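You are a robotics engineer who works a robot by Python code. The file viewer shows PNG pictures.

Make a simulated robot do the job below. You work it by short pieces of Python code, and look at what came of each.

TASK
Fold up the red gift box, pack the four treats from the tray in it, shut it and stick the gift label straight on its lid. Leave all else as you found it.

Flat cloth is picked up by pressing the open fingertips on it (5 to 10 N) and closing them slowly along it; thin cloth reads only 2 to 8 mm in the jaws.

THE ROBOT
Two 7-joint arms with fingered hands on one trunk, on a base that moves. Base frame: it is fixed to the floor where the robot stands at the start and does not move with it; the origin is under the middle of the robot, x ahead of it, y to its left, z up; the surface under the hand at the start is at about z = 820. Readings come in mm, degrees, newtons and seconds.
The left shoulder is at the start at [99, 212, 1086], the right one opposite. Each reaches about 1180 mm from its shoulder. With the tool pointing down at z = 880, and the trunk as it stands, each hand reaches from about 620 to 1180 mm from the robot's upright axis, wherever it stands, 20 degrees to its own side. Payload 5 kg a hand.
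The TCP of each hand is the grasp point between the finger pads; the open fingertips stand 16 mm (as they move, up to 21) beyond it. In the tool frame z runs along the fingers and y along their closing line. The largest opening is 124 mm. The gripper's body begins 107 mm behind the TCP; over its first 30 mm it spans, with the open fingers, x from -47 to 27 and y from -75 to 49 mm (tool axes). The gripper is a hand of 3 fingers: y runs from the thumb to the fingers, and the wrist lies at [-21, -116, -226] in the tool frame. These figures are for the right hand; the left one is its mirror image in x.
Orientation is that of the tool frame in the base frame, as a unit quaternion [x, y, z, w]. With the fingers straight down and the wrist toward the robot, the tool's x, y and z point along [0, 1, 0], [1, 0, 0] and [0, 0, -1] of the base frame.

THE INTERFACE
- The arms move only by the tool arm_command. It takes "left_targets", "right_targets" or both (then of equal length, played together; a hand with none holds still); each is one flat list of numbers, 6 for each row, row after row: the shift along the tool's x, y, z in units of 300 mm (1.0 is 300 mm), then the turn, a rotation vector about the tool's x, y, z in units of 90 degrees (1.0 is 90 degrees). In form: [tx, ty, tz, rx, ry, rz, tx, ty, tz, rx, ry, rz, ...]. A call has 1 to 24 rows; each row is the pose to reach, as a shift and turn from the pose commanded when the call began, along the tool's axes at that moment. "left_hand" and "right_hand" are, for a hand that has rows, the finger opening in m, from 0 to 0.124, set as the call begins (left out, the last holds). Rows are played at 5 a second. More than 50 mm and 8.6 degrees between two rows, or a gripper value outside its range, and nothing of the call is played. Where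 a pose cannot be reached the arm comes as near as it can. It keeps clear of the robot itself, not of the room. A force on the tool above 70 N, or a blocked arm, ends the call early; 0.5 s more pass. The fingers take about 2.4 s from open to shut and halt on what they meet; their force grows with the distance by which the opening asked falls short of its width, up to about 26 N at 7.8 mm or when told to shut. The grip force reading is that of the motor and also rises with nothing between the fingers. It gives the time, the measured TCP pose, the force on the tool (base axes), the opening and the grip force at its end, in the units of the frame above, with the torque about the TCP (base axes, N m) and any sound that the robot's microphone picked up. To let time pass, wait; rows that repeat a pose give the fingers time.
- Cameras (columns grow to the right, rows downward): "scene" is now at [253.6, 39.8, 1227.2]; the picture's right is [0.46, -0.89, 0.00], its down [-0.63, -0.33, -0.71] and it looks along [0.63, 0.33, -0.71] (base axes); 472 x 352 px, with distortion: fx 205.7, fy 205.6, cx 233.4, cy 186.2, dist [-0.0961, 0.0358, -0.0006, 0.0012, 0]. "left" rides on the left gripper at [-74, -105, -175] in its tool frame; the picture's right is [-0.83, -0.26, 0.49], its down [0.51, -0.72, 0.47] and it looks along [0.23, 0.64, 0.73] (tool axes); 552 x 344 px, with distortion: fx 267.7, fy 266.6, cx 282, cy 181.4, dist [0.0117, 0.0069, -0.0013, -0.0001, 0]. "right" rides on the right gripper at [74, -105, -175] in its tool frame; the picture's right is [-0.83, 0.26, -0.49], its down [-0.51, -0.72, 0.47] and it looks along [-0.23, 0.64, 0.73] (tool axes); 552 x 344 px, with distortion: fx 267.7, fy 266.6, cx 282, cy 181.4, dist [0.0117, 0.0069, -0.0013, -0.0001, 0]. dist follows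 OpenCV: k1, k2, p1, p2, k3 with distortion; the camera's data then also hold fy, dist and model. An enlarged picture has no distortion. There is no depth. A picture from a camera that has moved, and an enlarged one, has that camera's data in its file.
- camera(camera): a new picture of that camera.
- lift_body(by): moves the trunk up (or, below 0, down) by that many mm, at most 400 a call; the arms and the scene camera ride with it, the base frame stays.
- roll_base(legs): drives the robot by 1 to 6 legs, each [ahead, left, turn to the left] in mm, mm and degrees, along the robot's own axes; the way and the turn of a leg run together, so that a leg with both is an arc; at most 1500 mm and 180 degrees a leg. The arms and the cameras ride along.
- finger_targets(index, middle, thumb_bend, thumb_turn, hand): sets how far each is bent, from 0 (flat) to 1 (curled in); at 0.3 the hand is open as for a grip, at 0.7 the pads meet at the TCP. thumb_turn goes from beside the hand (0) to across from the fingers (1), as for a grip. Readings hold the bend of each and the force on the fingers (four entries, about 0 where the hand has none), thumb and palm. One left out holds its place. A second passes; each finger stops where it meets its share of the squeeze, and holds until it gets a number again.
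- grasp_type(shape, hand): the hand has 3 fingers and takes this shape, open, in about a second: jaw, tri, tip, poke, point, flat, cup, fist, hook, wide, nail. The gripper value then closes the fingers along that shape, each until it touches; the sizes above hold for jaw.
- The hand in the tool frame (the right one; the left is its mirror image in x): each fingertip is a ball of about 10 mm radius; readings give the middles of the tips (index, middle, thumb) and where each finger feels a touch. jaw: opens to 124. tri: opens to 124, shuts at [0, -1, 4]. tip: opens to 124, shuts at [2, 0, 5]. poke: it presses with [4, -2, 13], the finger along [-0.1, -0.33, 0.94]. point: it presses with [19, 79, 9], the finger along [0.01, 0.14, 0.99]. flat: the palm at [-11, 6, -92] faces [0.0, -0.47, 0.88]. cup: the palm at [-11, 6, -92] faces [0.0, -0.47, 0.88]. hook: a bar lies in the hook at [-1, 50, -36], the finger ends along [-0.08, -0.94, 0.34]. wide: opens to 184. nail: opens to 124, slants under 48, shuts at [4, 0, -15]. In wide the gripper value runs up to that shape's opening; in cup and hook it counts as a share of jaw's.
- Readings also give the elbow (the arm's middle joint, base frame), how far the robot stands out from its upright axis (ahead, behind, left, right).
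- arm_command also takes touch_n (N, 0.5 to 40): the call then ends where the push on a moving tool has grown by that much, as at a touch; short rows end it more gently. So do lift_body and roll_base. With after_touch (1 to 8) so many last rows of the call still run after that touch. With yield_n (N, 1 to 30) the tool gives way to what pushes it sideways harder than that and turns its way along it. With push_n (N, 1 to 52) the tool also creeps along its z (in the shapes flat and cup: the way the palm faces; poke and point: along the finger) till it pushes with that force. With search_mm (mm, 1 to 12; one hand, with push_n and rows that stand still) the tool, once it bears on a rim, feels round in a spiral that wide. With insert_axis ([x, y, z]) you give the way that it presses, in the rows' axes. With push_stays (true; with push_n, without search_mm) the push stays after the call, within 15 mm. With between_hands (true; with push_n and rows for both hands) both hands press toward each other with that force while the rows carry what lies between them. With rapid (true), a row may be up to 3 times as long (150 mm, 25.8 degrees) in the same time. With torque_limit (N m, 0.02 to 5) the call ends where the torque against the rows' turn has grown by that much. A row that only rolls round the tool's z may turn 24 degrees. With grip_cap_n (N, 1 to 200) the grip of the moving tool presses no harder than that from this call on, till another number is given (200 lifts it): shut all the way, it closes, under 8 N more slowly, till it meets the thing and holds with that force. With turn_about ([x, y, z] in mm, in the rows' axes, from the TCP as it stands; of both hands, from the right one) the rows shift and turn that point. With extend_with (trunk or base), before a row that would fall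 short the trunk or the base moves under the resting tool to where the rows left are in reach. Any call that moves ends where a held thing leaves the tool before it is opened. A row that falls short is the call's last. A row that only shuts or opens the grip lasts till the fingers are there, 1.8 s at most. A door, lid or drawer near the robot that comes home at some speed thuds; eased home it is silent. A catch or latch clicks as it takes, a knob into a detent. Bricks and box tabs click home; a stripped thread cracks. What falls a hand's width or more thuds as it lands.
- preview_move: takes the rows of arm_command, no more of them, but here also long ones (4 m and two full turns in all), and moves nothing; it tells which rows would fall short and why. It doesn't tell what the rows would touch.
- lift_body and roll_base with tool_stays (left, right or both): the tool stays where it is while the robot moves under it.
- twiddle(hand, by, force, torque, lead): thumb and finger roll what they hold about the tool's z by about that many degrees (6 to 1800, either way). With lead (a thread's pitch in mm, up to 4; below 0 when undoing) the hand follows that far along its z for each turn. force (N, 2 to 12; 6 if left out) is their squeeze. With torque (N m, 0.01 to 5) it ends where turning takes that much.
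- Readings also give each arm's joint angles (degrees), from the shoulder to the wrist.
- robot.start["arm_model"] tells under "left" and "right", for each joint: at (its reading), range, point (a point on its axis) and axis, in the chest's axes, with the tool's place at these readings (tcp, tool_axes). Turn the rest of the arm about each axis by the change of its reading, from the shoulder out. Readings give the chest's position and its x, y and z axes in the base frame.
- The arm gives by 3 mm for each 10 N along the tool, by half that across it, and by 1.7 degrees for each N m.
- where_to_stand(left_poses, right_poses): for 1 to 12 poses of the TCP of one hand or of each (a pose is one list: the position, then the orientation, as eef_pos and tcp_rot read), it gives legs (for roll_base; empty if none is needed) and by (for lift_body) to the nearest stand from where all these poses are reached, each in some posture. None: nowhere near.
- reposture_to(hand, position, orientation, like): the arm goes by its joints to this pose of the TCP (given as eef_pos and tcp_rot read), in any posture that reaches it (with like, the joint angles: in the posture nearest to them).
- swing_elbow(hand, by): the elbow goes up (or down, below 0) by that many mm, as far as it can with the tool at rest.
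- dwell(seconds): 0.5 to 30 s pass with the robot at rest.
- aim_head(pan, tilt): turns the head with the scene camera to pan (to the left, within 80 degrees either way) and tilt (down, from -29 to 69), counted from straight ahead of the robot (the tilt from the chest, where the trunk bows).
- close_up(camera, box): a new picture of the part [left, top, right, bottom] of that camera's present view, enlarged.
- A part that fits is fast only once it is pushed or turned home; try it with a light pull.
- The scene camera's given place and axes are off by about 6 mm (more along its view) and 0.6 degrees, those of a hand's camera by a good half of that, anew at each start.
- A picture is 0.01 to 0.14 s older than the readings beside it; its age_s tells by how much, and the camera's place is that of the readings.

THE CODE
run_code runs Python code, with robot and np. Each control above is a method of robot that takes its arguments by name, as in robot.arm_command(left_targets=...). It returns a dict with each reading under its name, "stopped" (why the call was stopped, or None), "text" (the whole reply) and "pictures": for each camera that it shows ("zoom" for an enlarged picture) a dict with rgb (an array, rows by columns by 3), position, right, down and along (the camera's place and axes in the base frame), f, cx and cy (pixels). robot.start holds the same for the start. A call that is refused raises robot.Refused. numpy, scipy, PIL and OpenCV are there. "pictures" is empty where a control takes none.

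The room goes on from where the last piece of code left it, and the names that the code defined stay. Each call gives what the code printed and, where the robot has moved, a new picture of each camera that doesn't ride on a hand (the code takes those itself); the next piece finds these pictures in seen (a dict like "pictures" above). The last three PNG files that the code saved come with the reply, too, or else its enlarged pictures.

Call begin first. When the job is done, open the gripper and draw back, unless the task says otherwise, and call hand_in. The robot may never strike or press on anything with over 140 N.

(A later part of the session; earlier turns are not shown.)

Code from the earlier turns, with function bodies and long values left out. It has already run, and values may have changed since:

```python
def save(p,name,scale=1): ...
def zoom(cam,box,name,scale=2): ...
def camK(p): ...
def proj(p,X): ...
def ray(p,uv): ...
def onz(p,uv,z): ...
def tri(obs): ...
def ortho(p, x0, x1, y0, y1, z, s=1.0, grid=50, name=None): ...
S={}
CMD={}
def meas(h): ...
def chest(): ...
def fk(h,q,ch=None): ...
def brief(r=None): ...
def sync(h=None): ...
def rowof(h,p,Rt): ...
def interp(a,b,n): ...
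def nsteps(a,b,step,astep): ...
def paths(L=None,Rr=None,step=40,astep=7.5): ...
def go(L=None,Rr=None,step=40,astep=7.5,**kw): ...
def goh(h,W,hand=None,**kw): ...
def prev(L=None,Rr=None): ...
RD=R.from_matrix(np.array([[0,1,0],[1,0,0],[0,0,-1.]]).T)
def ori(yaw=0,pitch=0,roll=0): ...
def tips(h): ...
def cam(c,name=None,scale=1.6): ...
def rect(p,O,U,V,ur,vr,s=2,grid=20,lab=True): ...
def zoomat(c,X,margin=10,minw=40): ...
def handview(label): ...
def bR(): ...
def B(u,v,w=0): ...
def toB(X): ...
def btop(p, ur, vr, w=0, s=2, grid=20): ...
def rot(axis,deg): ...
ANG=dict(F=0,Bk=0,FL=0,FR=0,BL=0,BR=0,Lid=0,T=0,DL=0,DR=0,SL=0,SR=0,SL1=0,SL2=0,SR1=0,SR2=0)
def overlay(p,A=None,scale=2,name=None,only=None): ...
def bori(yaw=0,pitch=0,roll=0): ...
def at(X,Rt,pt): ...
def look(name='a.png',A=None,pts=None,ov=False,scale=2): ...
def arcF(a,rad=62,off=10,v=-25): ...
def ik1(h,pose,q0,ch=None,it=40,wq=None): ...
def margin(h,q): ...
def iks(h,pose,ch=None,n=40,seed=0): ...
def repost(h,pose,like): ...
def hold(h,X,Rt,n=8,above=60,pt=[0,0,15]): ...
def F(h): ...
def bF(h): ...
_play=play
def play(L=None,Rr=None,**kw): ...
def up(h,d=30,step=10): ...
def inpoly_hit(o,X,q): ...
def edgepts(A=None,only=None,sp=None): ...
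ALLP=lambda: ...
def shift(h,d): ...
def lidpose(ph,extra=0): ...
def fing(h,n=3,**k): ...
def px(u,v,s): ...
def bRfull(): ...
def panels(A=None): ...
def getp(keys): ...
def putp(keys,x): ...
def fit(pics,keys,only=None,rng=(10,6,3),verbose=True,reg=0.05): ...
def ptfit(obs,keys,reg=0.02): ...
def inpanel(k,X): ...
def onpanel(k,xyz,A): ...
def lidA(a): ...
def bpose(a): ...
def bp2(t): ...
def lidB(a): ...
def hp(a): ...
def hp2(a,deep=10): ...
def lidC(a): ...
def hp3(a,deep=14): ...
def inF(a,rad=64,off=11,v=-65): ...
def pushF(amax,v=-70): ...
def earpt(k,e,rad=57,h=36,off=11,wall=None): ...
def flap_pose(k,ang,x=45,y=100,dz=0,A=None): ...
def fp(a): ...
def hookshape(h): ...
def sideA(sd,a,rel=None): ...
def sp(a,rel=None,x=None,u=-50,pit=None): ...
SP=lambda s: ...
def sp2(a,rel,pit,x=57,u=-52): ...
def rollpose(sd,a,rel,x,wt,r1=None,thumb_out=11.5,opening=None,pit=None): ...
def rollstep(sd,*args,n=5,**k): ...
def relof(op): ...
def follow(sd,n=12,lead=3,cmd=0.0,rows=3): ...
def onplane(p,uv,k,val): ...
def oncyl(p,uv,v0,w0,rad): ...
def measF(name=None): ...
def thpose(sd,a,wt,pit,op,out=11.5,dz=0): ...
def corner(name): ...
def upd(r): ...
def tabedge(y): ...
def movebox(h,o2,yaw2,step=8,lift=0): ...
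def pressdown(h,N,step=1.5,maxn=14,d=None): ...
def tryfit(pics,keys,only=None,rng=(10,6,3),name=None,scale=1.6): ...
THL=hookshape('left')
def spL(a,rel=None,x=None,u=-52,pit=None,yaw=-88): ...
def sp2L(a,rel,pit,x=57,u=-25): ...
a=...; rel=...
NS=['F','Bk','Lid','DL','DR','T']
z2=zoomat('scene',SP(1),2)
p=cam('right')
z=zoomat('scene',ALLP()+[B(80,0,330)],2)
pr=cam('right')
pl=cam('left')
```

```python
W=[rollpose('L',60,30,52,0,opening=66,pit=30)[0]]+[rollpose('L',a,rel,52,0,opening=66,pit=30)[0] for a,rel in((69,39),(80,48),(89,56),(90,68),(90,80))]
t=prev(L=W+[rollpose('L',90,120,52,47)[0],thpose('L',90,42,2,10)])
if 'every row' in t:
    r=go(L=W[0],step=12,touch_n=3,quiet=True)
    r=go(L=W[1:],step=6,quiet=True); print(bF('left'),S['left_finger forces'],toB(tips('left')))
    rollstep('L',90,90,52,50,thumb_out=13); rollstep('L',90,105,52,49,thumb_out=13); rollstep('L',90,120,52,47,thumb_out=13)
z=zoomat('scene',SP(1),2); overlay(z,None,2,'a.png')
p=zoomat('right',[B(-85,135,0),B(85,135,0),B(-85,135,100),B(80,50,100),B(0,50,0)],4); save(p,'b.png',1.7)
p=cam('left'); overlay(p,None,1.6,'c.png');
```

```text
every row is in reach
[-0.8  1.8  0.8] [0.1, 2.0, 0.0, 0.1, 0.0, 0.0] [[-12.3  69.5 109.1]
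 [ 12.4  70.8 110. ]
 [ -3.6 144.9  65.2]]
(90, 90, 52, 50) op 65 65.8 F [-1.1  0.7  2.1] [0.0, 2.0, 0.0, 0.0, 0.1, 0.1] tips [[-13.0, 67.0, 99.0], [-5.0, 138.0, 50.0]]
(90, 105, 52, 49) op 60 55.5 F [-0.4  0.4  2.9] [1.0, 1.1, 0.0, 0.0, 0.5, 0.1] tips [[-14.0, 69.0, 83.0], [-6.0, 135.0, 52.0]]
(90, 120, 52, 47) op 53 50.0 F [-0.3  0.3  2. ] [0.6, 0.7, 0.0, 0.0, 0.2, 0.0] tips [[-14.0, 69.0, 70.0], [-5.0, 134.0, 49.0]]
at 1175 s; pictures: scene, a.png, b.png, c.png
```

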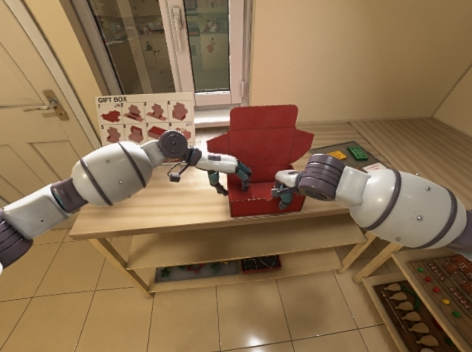

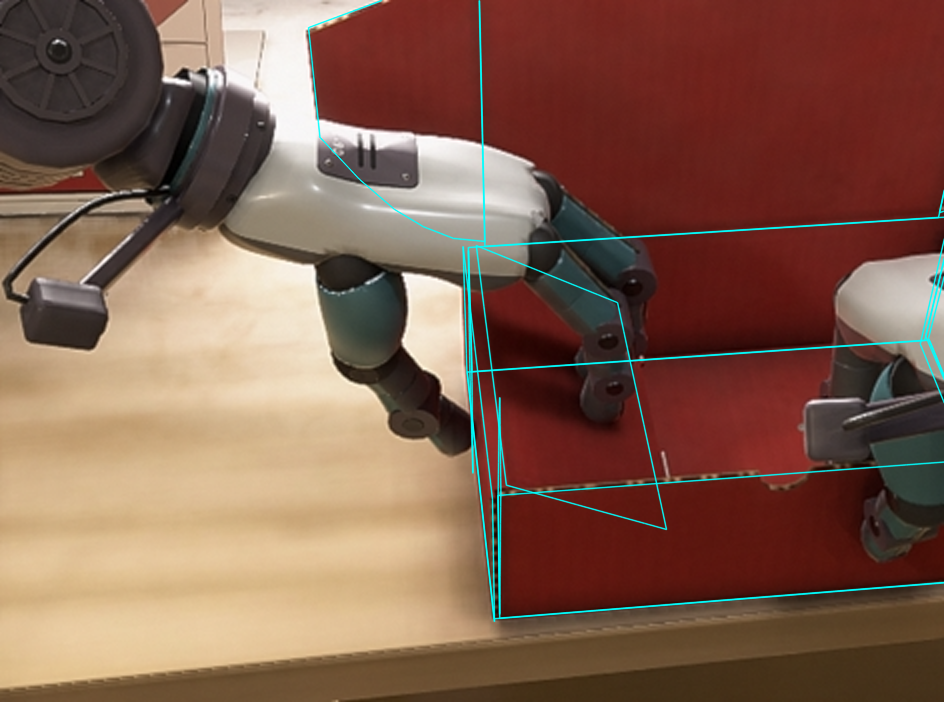

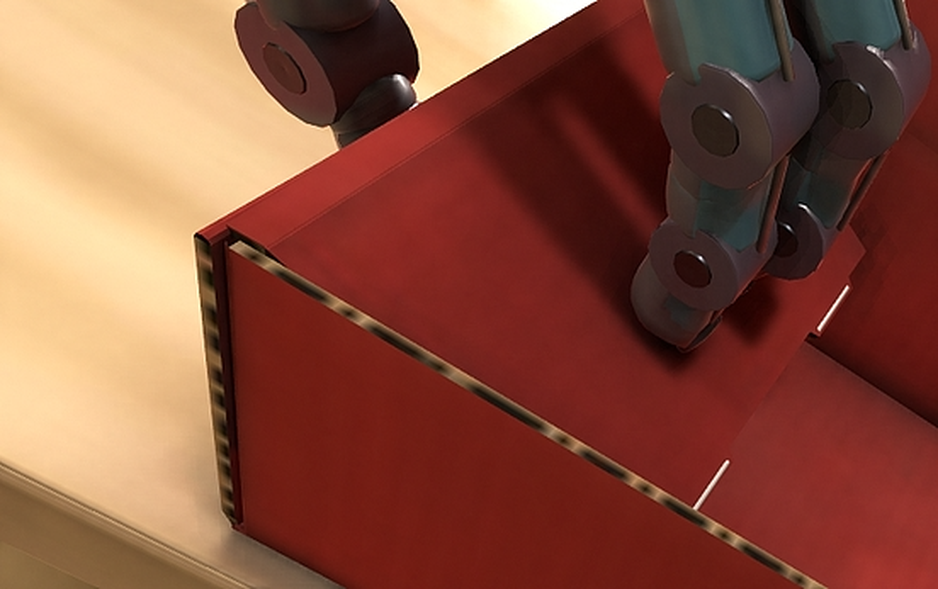

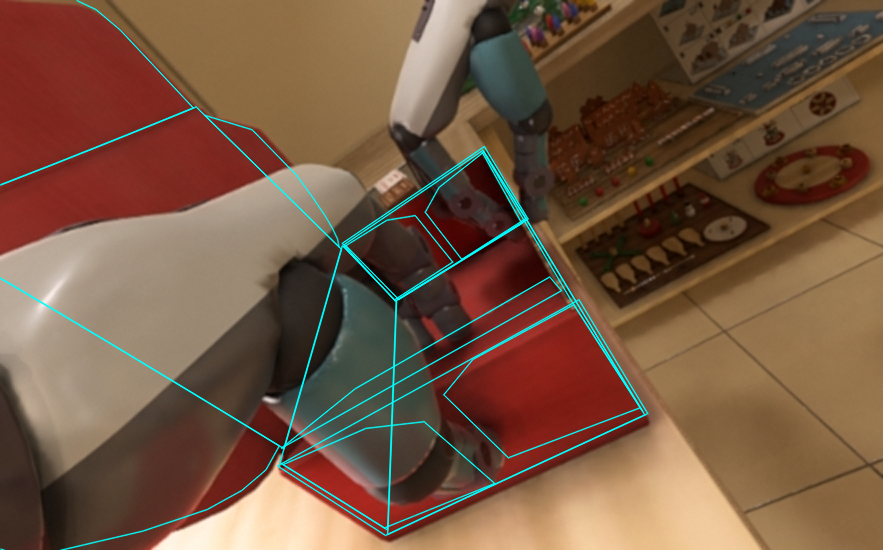

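```python
for args in((90,135,51,45),(90,148,49,43),(90,158,48,42),(90,167,47,41),(90,175,46,41)):
    r=rollstep('L',*args,thumb_out=13,n=6)
    if r['stopped'] or max(S['left_finger forces'])>10: break
print(bF('right'))
z=zoomat('scene',SP(1),2); save(z,'a.png',2)
p=zoomat('right',[B(-85,135,0),B(85,135,0),B(-85,135,100),B(80,80,100),B(0,80,0)],4); save(p,'b.png',1.7)
```

```text
STOPPED stopped in row 2 (left hand): the held thing left the tool; the commanded pose is now the measured one
(90, 135, 51, 45) op 45 48.2 F [ 0.3  1.5 -0.1] [1.2, 0.7, 0.1, 0.0, 2.6, 0.0] tips [[-13.0, 73.0, 69.0], [-4.0, 133.0, 49.0]]
[ 1.  -0.7  0.5]
at 1176 s; pictures: scene, a.png, b.png
```

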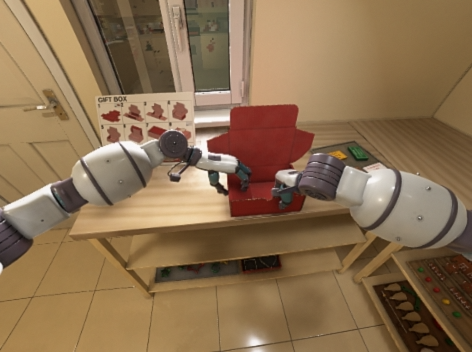

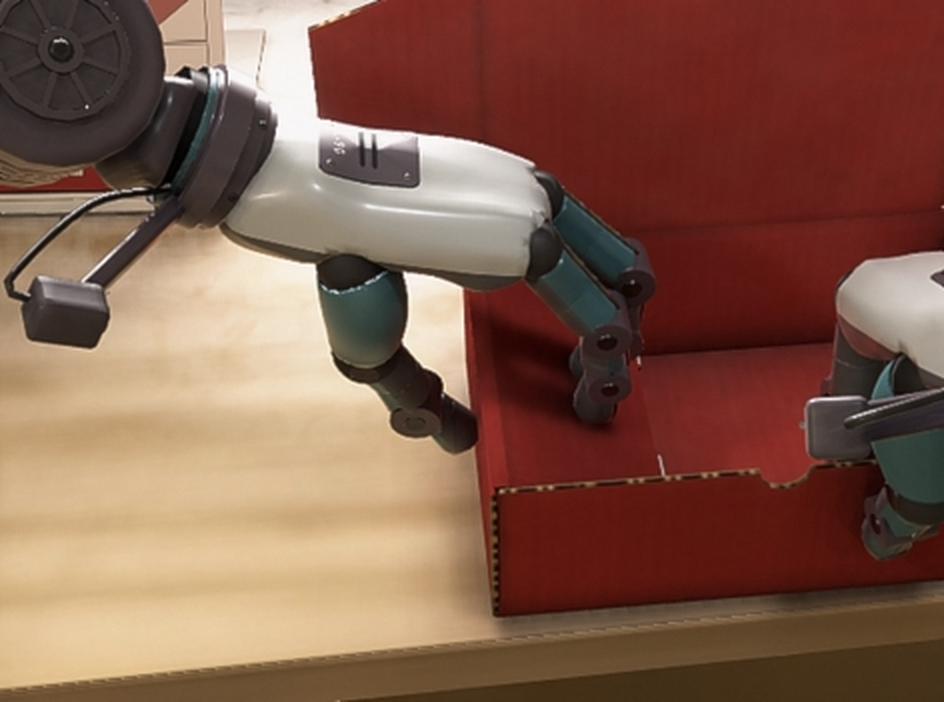

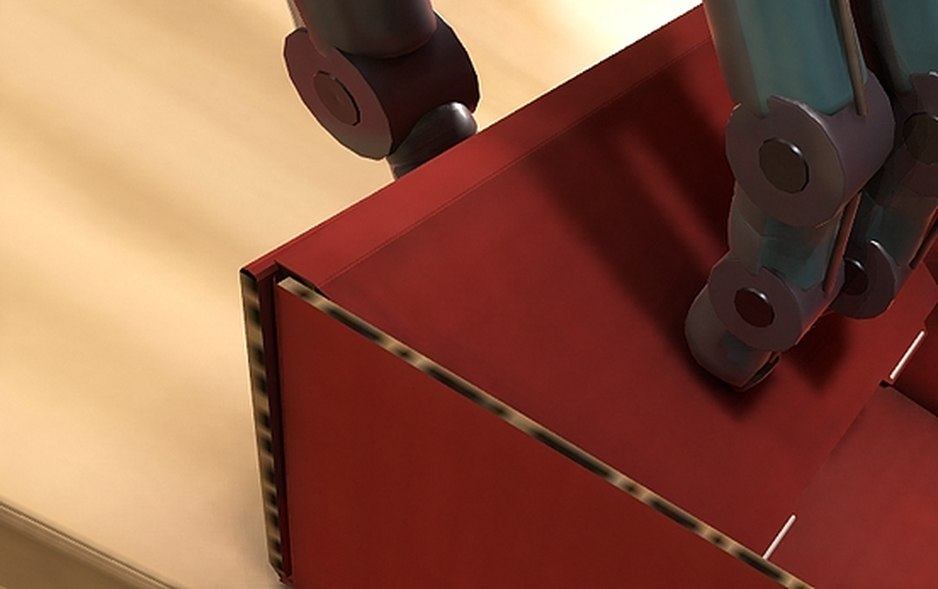

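```python
sync()
pressdown('right',6.5)
_play(None,interp(CMD['right'],shift('right',[1,0,0]),2),quiet=True)
z=zoomat('scene',ALLP()+[B(80,0,330)],2); fit([z],['x','y','yaw','F','Bk','Lid'],only=NS,rng=(6,4,3))
for args in((90,135,51,45),(90,148,49,43),(90,158,48,42),(90,167,47,41),(90,175,46,41)):
    r=rollstep('L',*args,thumb_out=13,n=6)
    if r['stopped'] or max(S['left_finger forces'])>10: break
print(bF('right'))
z=zoomat('scene',SP(1),2); save(z,'a.png',2)
p=zoomat('right',[B(-85,135,0),B(85,135,0),B(-85,135,100),B(80,80,100),B(0,80,0)],4); save(p,'b.png',1.7)
```

```text
right press [-1.5 -1.4  7.8] [[-64.0, -37.0, 45.0], [-65.0, -61.0, 45.0], [-82.0, -45.0, 46.0]]
{'x': 596.2, 'y': -6.6, 'yaw': 10.7, 'F': 91.1, 'Bk': 89.2, 'Lid': -2.2} n 272 med 0.47
STOPPED stopped in row 6 (left hand): the held thing left the tool; the commanded pose is now the measured one
(90, 135, 51, 45) op 45 45.2 F [ 0.6 -1.3  1.1] [0.5, 0.8, 0.0, 0.0, 0.2, 0.0] tips [[-13.0, 70.0, 62.0], [-4.0, 135.0, 47.0]]
[0.8 0.1 3.1]
at 1180 s; pictures: scene, a.png, b.png
```

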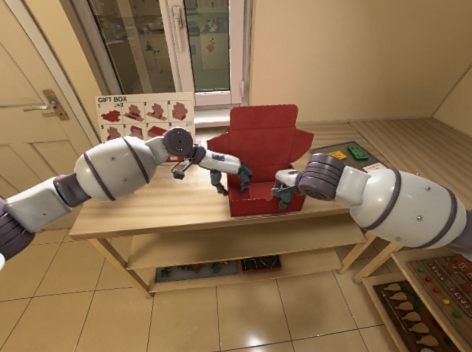

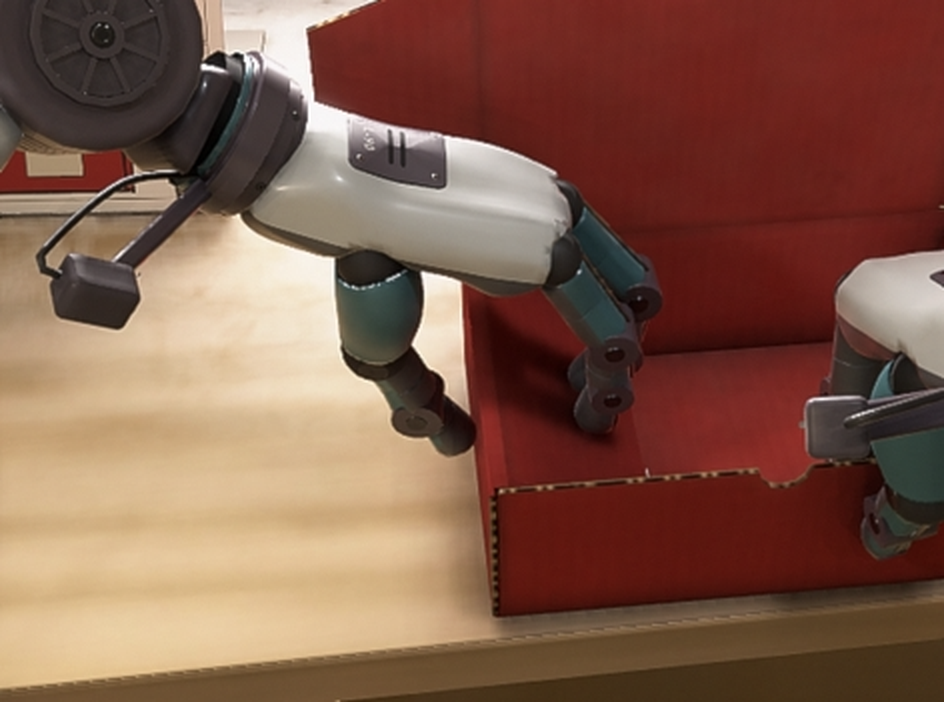

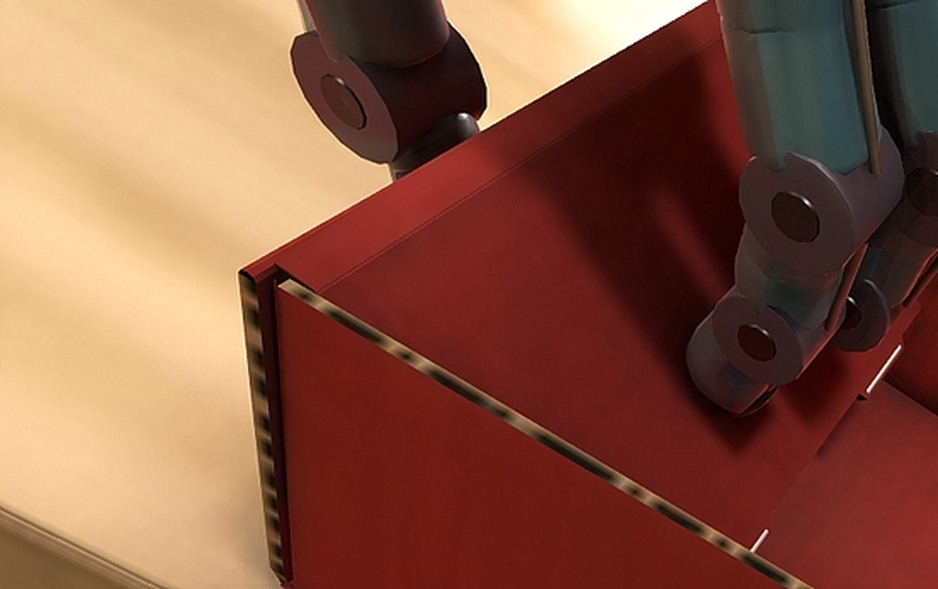

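```python
sync(); pressdown('right',6)
for args in((90,148,49,43),(90,158,48,42),(90,167,47,41),(90,175,46,41)):
    for k in range(3):
        r=rollstep('L',*args,thumb_out=11.3,n=5)
        if not r['stopped']: break
        sync()
        if F('right')[2]<4: pressdown('right',6)
    if max(S['left_finger forces'])>10: break
print(bF('right'))
z=zoomat('scene',SP(1),2); save(z,'a.png',2)
p=zoomat('right',[B(-85,135,0),B(85,135,0),B(-85,135,100),B(80,80,100),B(0,80,0)],4); save(p,'b.png',1.7)
```

```text
right press [1.1 1.4 6.7] [[-65.0, -39.0, 45.0], [-65.0, -61.0, 45.0], [-82.0, -47.0, 47.0]]
(90, 148, 49, 43) op 34 35.1 F [-0.1  2.1  2.9] [2.6, 0.6, 0.0, 0.0, 6.2, 0.1] tips [[-13.0, 84.0, 51.0], [-3.0, 133.0, 45.0]]
(90, 158, 48, 42) op 26 25.1 F [0.2 0.7 2.5] [1.2, 0.4, 0.0, 0.0, 0.7, 0.0] tips [[-12.0, 86.0, 44.0], [-4.0, 130.0, 44.0]]
(90, 167, 47, 41) op 20 23.0 F [ 1.9 -0.5  1. ] [6.0, 2.9, 0.0, 0.0, 7.9, 0.0] tips [[-11.0, 94.0, 42.0], [-4.0, 131.0, 44.0]]
(90, 175, 46, 41) op 13 19.4 F [-1.8 -6.5  6.4] [16.0, 8.7, 0.0, 0.0, 17.7, 0.0] tips [[-12.0, 97.0, 42.0], [-4.0, 133.0, 44.0]]
[0.6 1.6 6.4]
at 1188 s; pictures: scene, a.png, b.png
```

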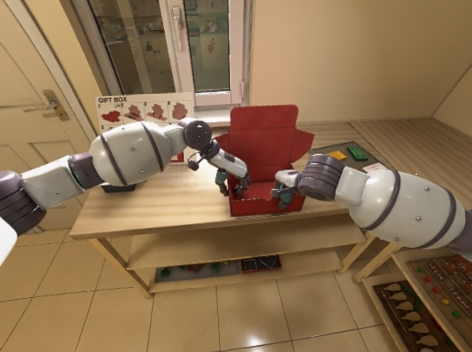

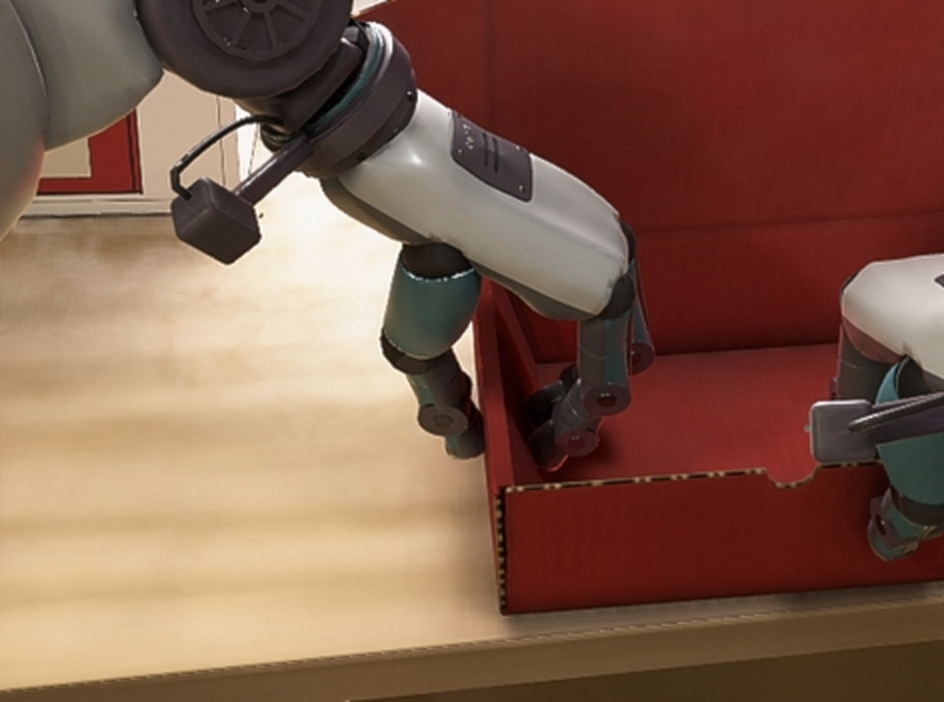

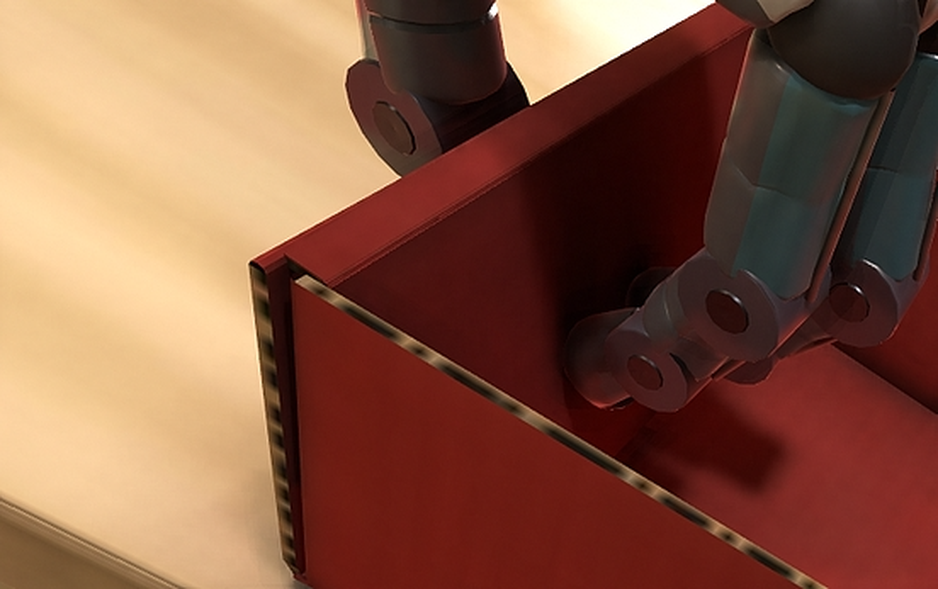

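```python
p=zoomat('right',[B(-10,122,0),B(80,122,0),B(-10,85,0),B(80,85,20)],4); 
im=np.clip((p['rgb']/255.)**0.55*255,0,255).astype(np.uint8); save(im,'b.png',1.7)
z=zoomat('scene',[B(0,130,0),B(80,80,20),B(0,80,0),B(80,130,20)],2); im=np.clip((z['rgb']/255.)**0.55*255,0,255).astype(np.uint8); save(im,'a.png',2)
print(S['left_touch'],S['left_gripper_force'])
```

```text
[[-7.7, 11.4, 5.9], [18.7, 13.2, 10.3], [-0.1, -11.1, 2.4]] 21.4
at 1188 s; pictures: b.png, a.png
```

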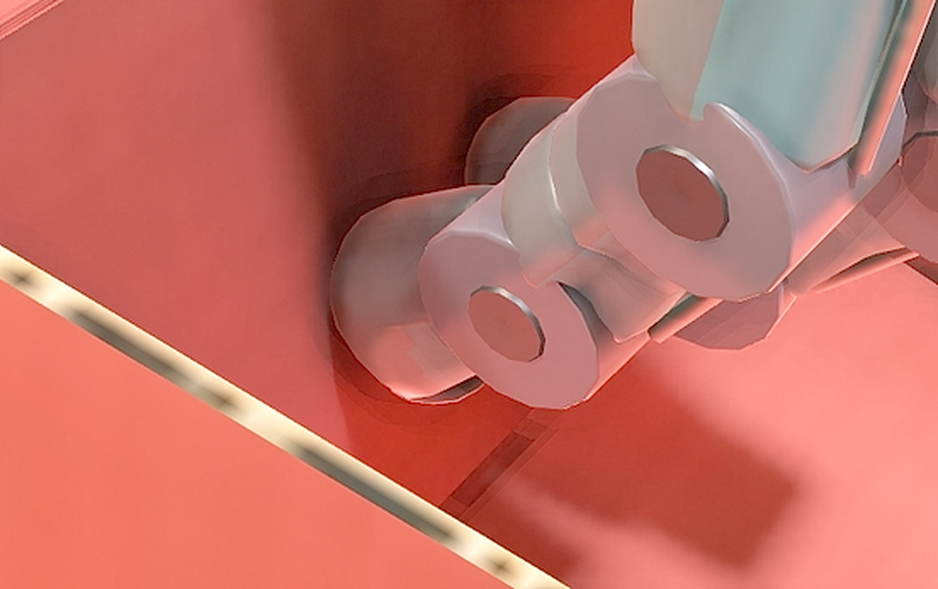

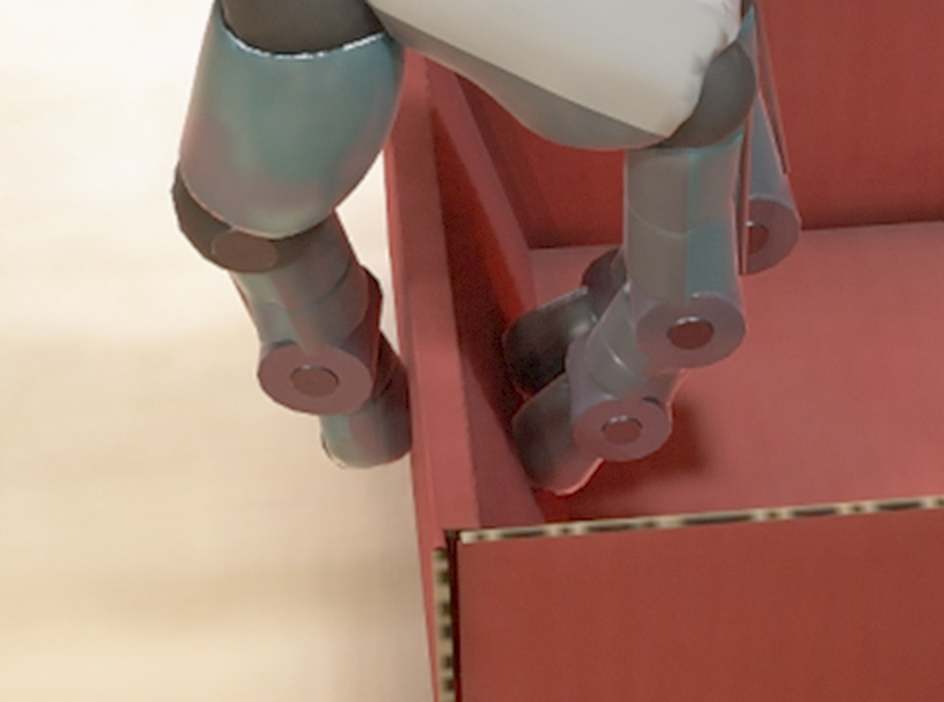

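```python
def jstep(dv,dw,pit,op,n=5):
    # thumb-anchored step of the left jaw
    global JP
    JP=JP+np.array([0,dv,dw]); o=S['left_gripper_width'] if op is None else op
    pose=at(B(*JP),bori(-90,pit),[0,-(JO/2+10),4])
    r=_play(interp(CMD['left'],pose,n),None,lh=None if op is None else op/1000,quiet=True)
    print(S['left_gripper_width'],S['left_gripper_force'],'F',bF('left'),S['left_finger forces'],toB(tips('left'))[[0,2]].round(1).tolist(),'R',bF('right')); return r
print(toB(CMD['left'][0]),(bR().inv()*CMD['left'][1]*RD.inv()).as_euler('ZYX',degrees=True))
JP=toB(tips('left')[2]); JP[1]=132.5; JO=18
r=jstep(0,1,5,None)
r=jstep(0,1,9,None)
z=zoomat('scene',[B(-85,135,0),B(85,135,0),B(-85,135,100),B(80,80,100),B(0,80,0)],2); save(z,'a.png',2)
```

```text
[ -3.5 116.3  44.2] [-90.    4.4   0. ]
19.0 19.9 F [1.6 2.  1.1] [8.8, 4.2, 0.0, 0.1, 16.2, 0.1] [[-11.2, 96.0, 48.5], [-2.5, 130.8, 46.1]] R [-2.5 -1.6  8.5]
19.0 18.7 F [ 3.   1.1 -0.2] [7.9, 4.3, 0.1, 0.0, 14.6, 0.0] [[-13.5, 96.5, 52.0], [-3.6, 131.1, 47.0]] R [-5.3 -2.   9.6]
at 1192 s; pictures: scene, a.png
```

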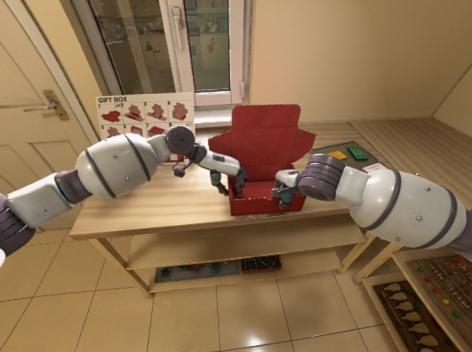

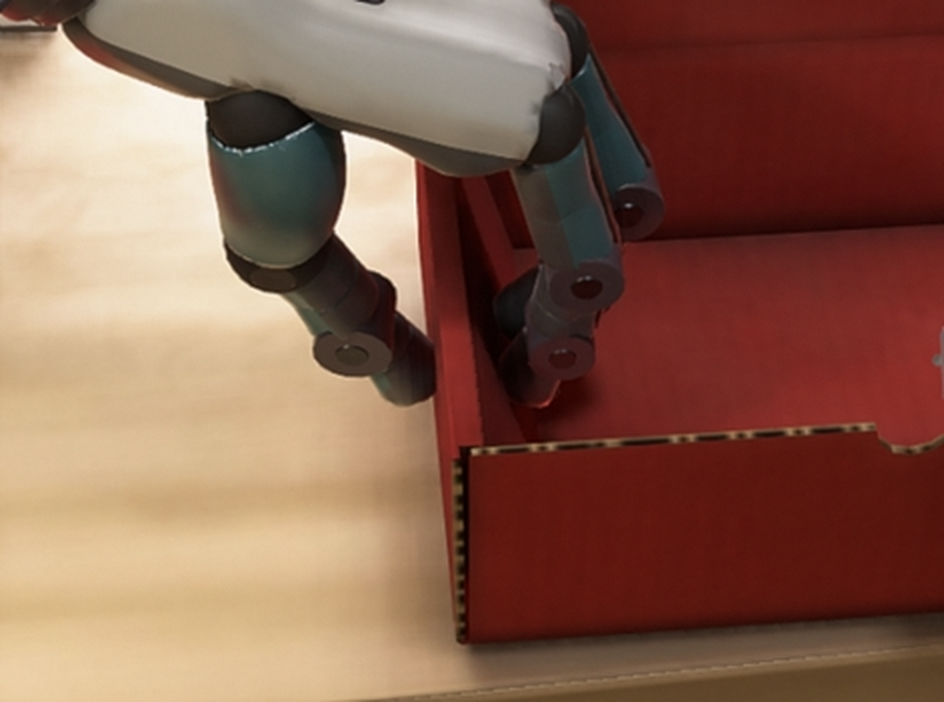

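```python
JO=32; JP=np.array([-3,134.,47])
r=jstep(0,0,3,32,n=6)
if r['stopped']: sync(); 
r=jstep(0,-12,1,None,n=5)
if r['stopped']: sync(); 
r=jstep(0,-12,0,None,n=5)
if r['stopped']: sync(); 
if F('right')[2]<4: pressdown('right',6)
z=zoomat('scene',[B(-85,135,0),B(85,135,0),B(-85,135,100),B(80,80,100),B(0,80,0)],2); save(z,'a.png',2)
z=zoomat('scene',ALLP()+[B(80,0,330)],2); fit([z],['x','y','yaw','F','Bk','Lid'],only=NS,rng=(6,4,3))
```

```text
31.5 0.0 F [-0.3 -0.5  0.9] [0.5, 0.6, 0.0, 0.1, 0.0, 0.0] [[-12.4, 82.0, 49.4], [-2.9, 135.0, 47.2]] R [-0.8  0.1  6.8]
32.1 0.1 F [-0.1 -0.2  0.8] [0.7, 0.2, 0.0, 0.0, 0.1, 0.1] [[-11.3, 82.8, 35.0], [-1.8, 135.6, 35.3]] R [-0.3 -1.   6.8]
31.1 0.2 F [-0.1 -0.6  1.9] [0.6, 0.3, 0.0, 0.0, 0.1, 0.0] [[-12.8, 83.1, 22.9], [-3.4, 135.9, 24.1]] R [-0.6 -0.2  6.9]
{'x': 598.4, 'y': -7.1, 'yaw': 9.7, 'F': 91.7, 'Bk': 89.0, 'Lid': -2.0} n 258 med 0.45
at 1197 s; pictures: scene, a.png
```

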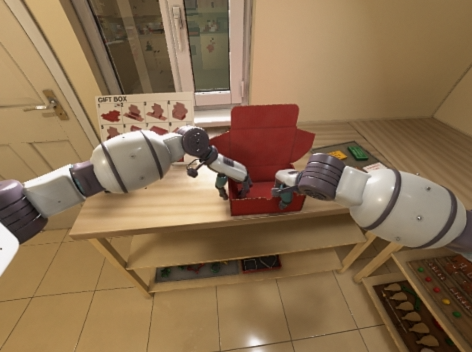

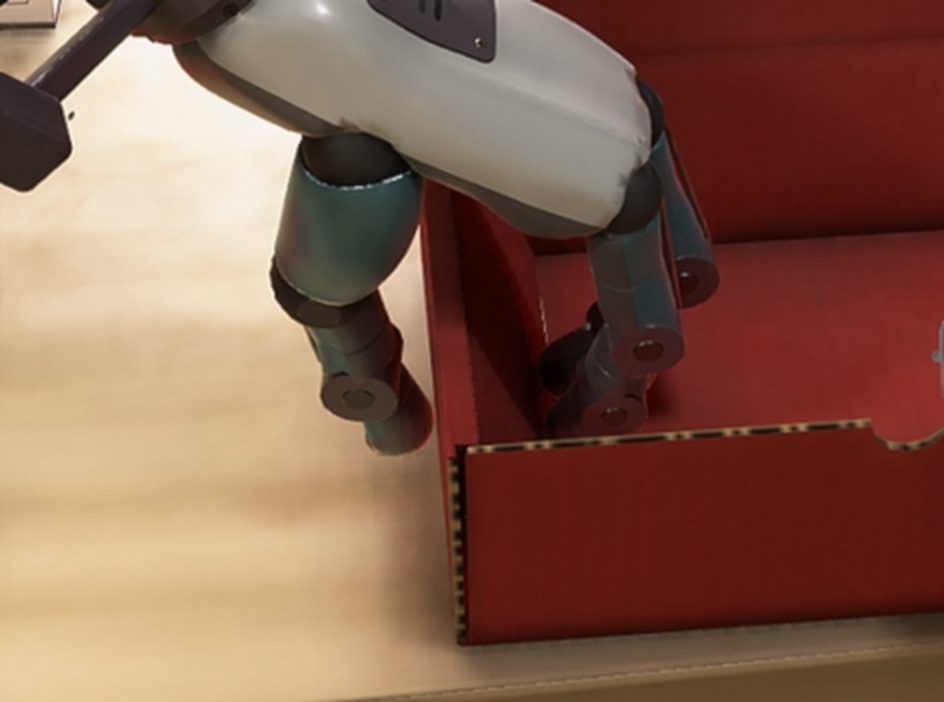

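```python
JP=np.array([-3,133.,22]); JO=22
r=jstep(0,0,0,0,n=5)
for i in range(4):
    if r['stopped']: sync()
    w=S['left_gripper_width']
    if w<8: break
    JO=max(w-3,6); r=jstep(0,0,0,0,n=4)
z=zoomat('scene',[B(-85,135,0),B(85,135,0),B(-85,135,100),B(80,80,100),B(0,80,0)],2); save(z,'a.png',2)
p=zoomat('right',[B(-85,135,0),B(85,135,0),B(-85,135,100),B(80,80,100),B(0,80,0)],4); save(p,'b.png',1.7)
```

```text
20.6 26.0 F [ 1.5  5.8 -0.7] [8.3, 4.5, 0.1, 0.1, 18.2, 0.0] [[-10.9, 96.4, 20.9], [-2.7, 128.5, 22.5]] R [ 0.  -4.5  6.9]
13.6 25.9 F [ 1.2  5.5 -0.4] [9.3, 5.0, 0.1, 0.0, 19.4, 0.0] [[-9.6, 103.4, 21.0], [-1.1, 126.5, 23.0]] R [-1.2 -5.6  7.6]
13.5 25.9 F [ 1.4  1.1 -0.3] [10.6, 6.8, 0.1, 0.0, 18.9, 0.1] [[-10.9, 104.7, 19.3], [-2.3, 127.7, 21.3]] R [-2.1 -3.2  7.1]
12.1 26.1 F [ 0.8  1.4 -0.3] [10.2, 7.8, 0.0, 0.0, 19.3, 0.1] [[-10.9, 104.8, 19.5], [-2.1, 127.7, 20.8]] R [-2.  -3.2  8. ]
12.2 25.9 F [ 0.8  0.5 -0.2] [9.9, 8.2, 0.0, 0.1, 18.4, 0.0] [[-12.9, 106.4, 20.3], [-4.1, 129.3, 21.5]] R [-1.6 -2.8  7.6]
at 1204 s; pictures: scene, a.png, b.png
```

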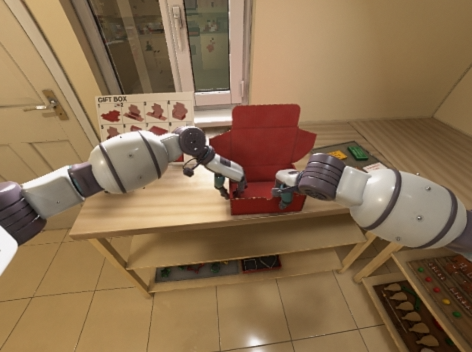

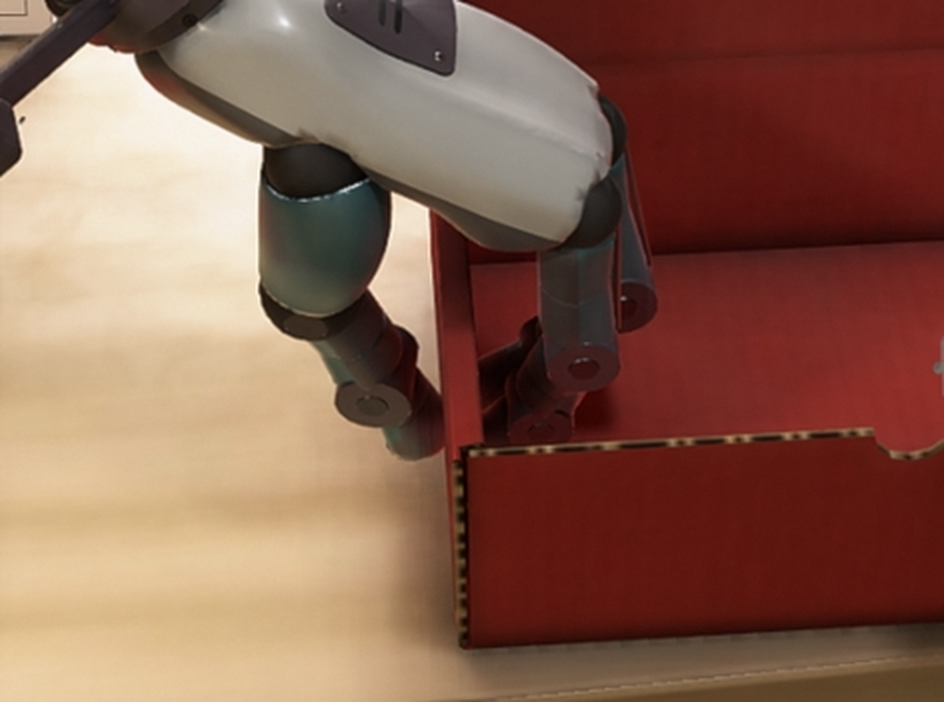

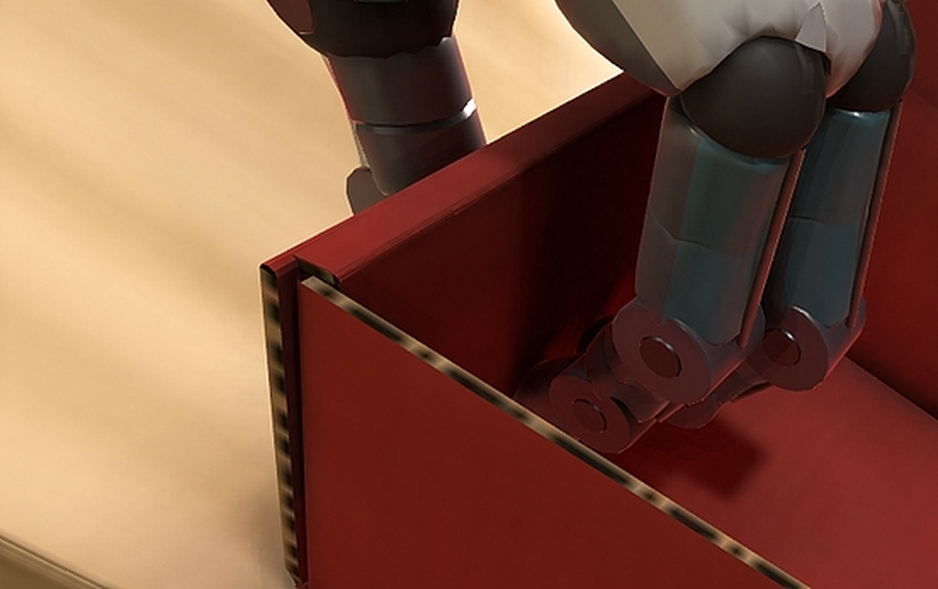

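```python
for i in range(4):
    r=jstep(2,0,0,None,n=3); print(S['left_fingertips'],S['left_touch'])
    if r['stopped'] or bF('left')[1]<-8: break
p=zoomat('right',[B(-10,122,0),B(80,122,0),B(-10,85,0),B(80,85,20)],4); 
def gam(p,g=0.55): return np.clip((p['rgb']/255.)**g*255,0,255).astype(np.uint8)
save(gam(p),'b.png',1.7)
z=zoomat('scene',[B(0,130,0),B(80,80,20),B(0,80,0),B(80,130,20)],2); save(gam(z),'a.png',2)
```

```text
11.6 26.4 F [-0.4 -0.7 -0.2] [11.4, 9.5, 0.1, 0.0, 19.7, 0.0] [[-14.0, 106.9, 21.0], [-5.5, 131.3, 22.9]] R [-1.2 -0.9  7. ]
[[-9.3, 13.6, 4.2], [14.6, 14.2, 2.8], [-0.9, -10.8, 2.2]] [[-8.6, 6.0, 4.0], [15.2, 6.6, 3.0], [-1.1, -2.9, 1.5]]
11.6 25.9 F [-1.1 -4.  -0.8] [12.7, 10.6, 0.0, 0.0, 19.0, 0.0] [[-14.3, 107.6, 21.7], [-6.3, 131.4, 23.4]] R [-0.2  1.7  8.3]
[[-9.3, 13.6, 4.2], [14.6, 14.2, 2.8], [-1.5, -10.3, 2.4]] [[-8.8, 7.2, 3.7], [15.3, 7.3, 2.7], [-0.9, -2.4, 2.0]]
11.0 26.3 F [-2.  -5.9  0.2] [12.6, 11.5, 0.0, 0.1, 17.9, 0.1] [[-13.9, 108.0, 21.1], [-6.1, 132.2, 23.3]] R [1.1 4.5 6.5]
[[-9.1, 14.0, 4.7], [14.6, 14.2, 2.8], [-1.5, -10.3, 2.4]] [[-8.3, 6.6, 3.9], [15.1, 6.8, 2.8], [-1.0, -4.0, 2.6]]
11.0 26.0 F [-1.7 -7.2  0.4] [13.0, 11.8, 0.0, 0.0, 17.5, 0.0] [[-15.7, 108.0, 22.5], [-7.9, 132.2, 24.7]] R [1.3 4.6 6.7]
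[[-9.1, 14.0, 4.7], [14.6, 14.2, 2.8], [-1.5, -10.3, 2.4]] [[-8.9, 6.8, 4.1], [14.9, 7.0, 3.8], [-1.1, -1.3, 1.6]]
at 1207 s; pictures: scene, b.png, a.png
```

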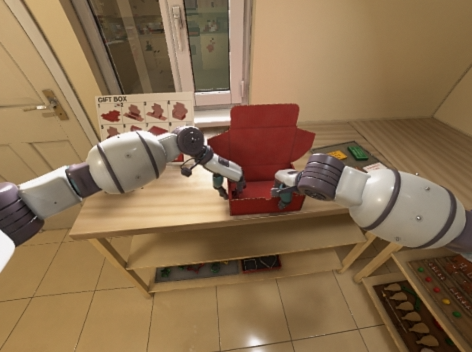

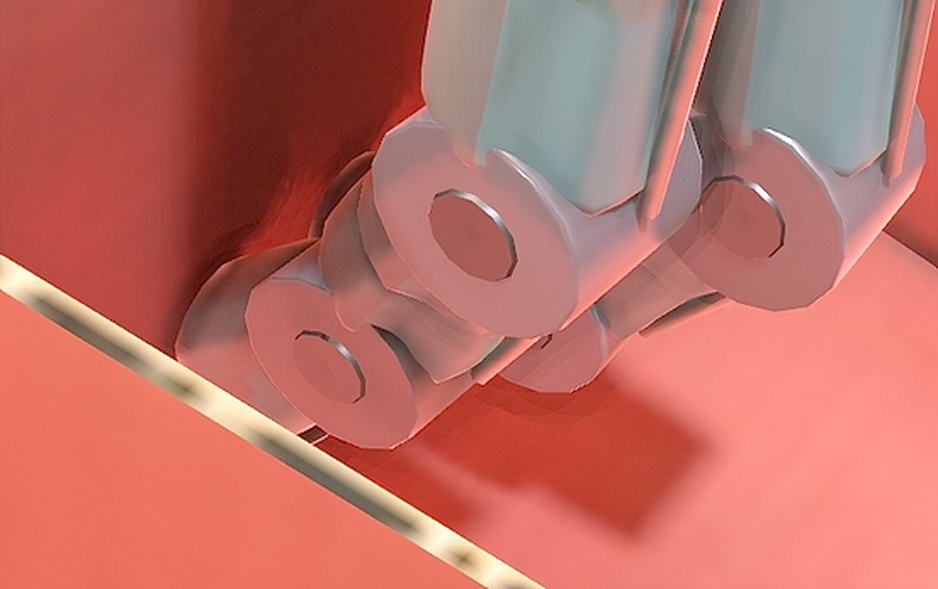

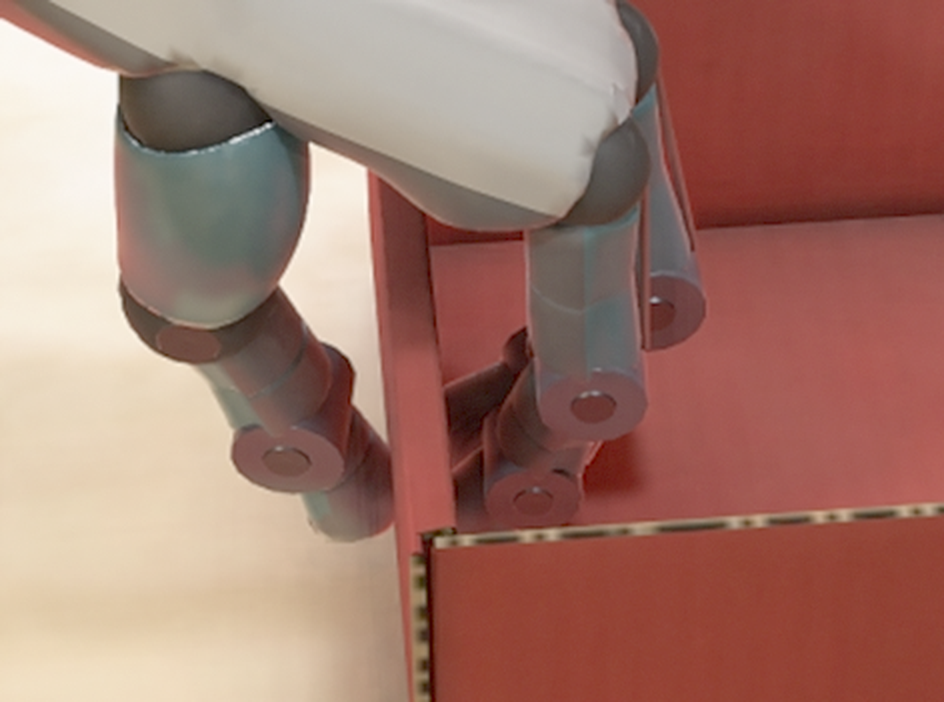

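```python
r=jstep(-5,0,0,None,n=3)
_play(None,interp(CMD['right'],shift('right',[0,0,3]),2),quiet=True)
play(Rr=[CMD['right']]*6,rh=0.04,grip_cap_n=200,quiet=True); sync('right')
up('right',100,15)
go(Rr=(B(-150,-10,170),bori(30,5)),quiet=True)
upd(robot.grasp_type(shape='point',hand='right')); upd(robot.dwell(seconds=1.5)); PT=np.array(S['right_fingertips'][0]); print(S['right_fingertips'],S['left_gripper_force'],bF('left'))
z=zoomat('scene',ALLP()+[B(80,0,330)],2); ANG.update(SL=90,SL1=75,SL2=105); fit([z],['x','y','yaw','F','Bk','Lid'],only=NS,rng=(8,4,3)); overlay(z,None,2,'a.png')
Rq=bori(30,2)
prev(Rr=[at(B(-70,112,130),Rq,PT),at(B(-55,116,95),Rq,PT)])
print(toB(tips('left')))
pr=cam('right'); overlay(pr,None,1.6,'b.png');
```

```text
10.8 25.5 F [-1.8 -0.8  0. ] [10.3, 10.4, 0.0, 0.1, 20.2, 0.0] [[-13.9, 109.2, 22.2], [-5.1, 132.5, 24.1]] R [1.5 3.3 6.9]
[[18.7, 77.2, -0.6], [-12.9, -9.2, -69.4], [23.2, 37.2, -32.6]] 25.6 [ 0.2 -0.4 -0.4]
{'x': 608.1, 'y': -3.3, 'yaw': 13.2, 'F': 90.8, 'Bk': 90.9, 'Lid': -4.7} n 259 med 0.36
every row is in reach
[[-16.8 107.9  20.9]
 [  8.9 106.8  22.7]
 [ -7.1 131.4  21.5]]
at 1217 s; pictures: scene, a.png, b.png
```

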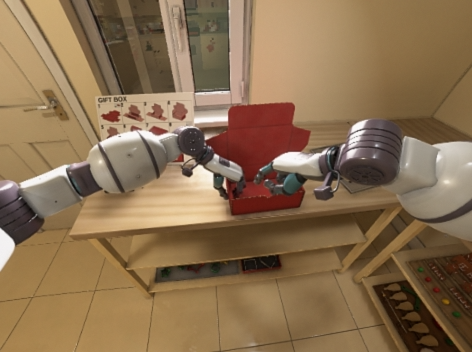

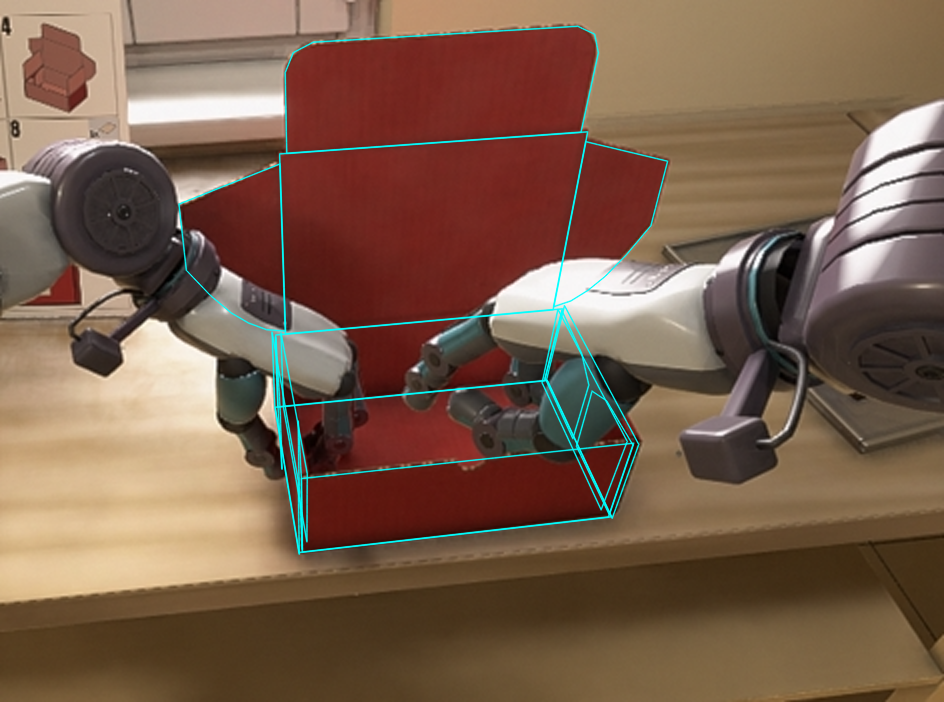

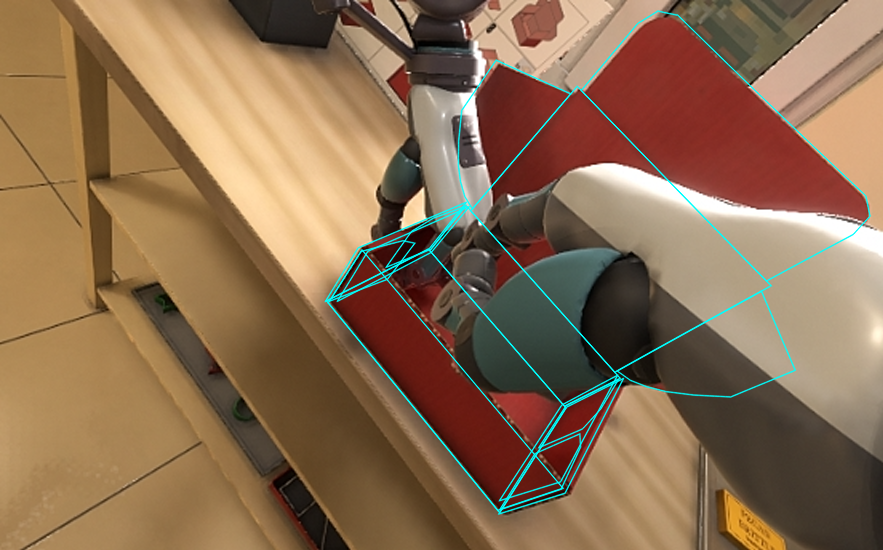

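```python
r=go(Rr=[at(B(-75,110,135),Rq,PT),at(B(-56,114.5,102),Rq,PT)],step=10,touch_n=3); print(toB(tips('right')))
z=zoomat('scene',[B(-95,140,0),B(-60,70,95),B(-95,70,0),B(-40,140,125)],2); save(z,'a.png',2)
pl=zoomat('left',[B(-95,135,60),B(-30,90,125),B(-95,90,60),B(-30,135,125)],4); save(pl,'b.png',1.7)
```

```text
l p=[574.3 112.1 846.7] F=[0.1 0.3 0.9] w=10.0 ff=[10.0, 10.2, 0.0, 0.0, 20.3, 0.0] q=[95, 37, -78, 93, 94, -58, -38]
r p=[484.1  31.7 920.9] F=[-0.4 -0.6  0.5] w=0.0 ff=[0.0, 0.0, 0.0, 0.1, 0.1, 0.0] q=[83, 49, -64, 126, 50, -69, 34]
  > right joints allow a turn about the tool's z of: [120.0, -210.0]
[[ -55.3  117.1  102.5]
 [-116.5   45.1  167.9]
 [ -93.2  100.4  132.9]]
at 1222 s; pictures: scene, a.png, b.png
```

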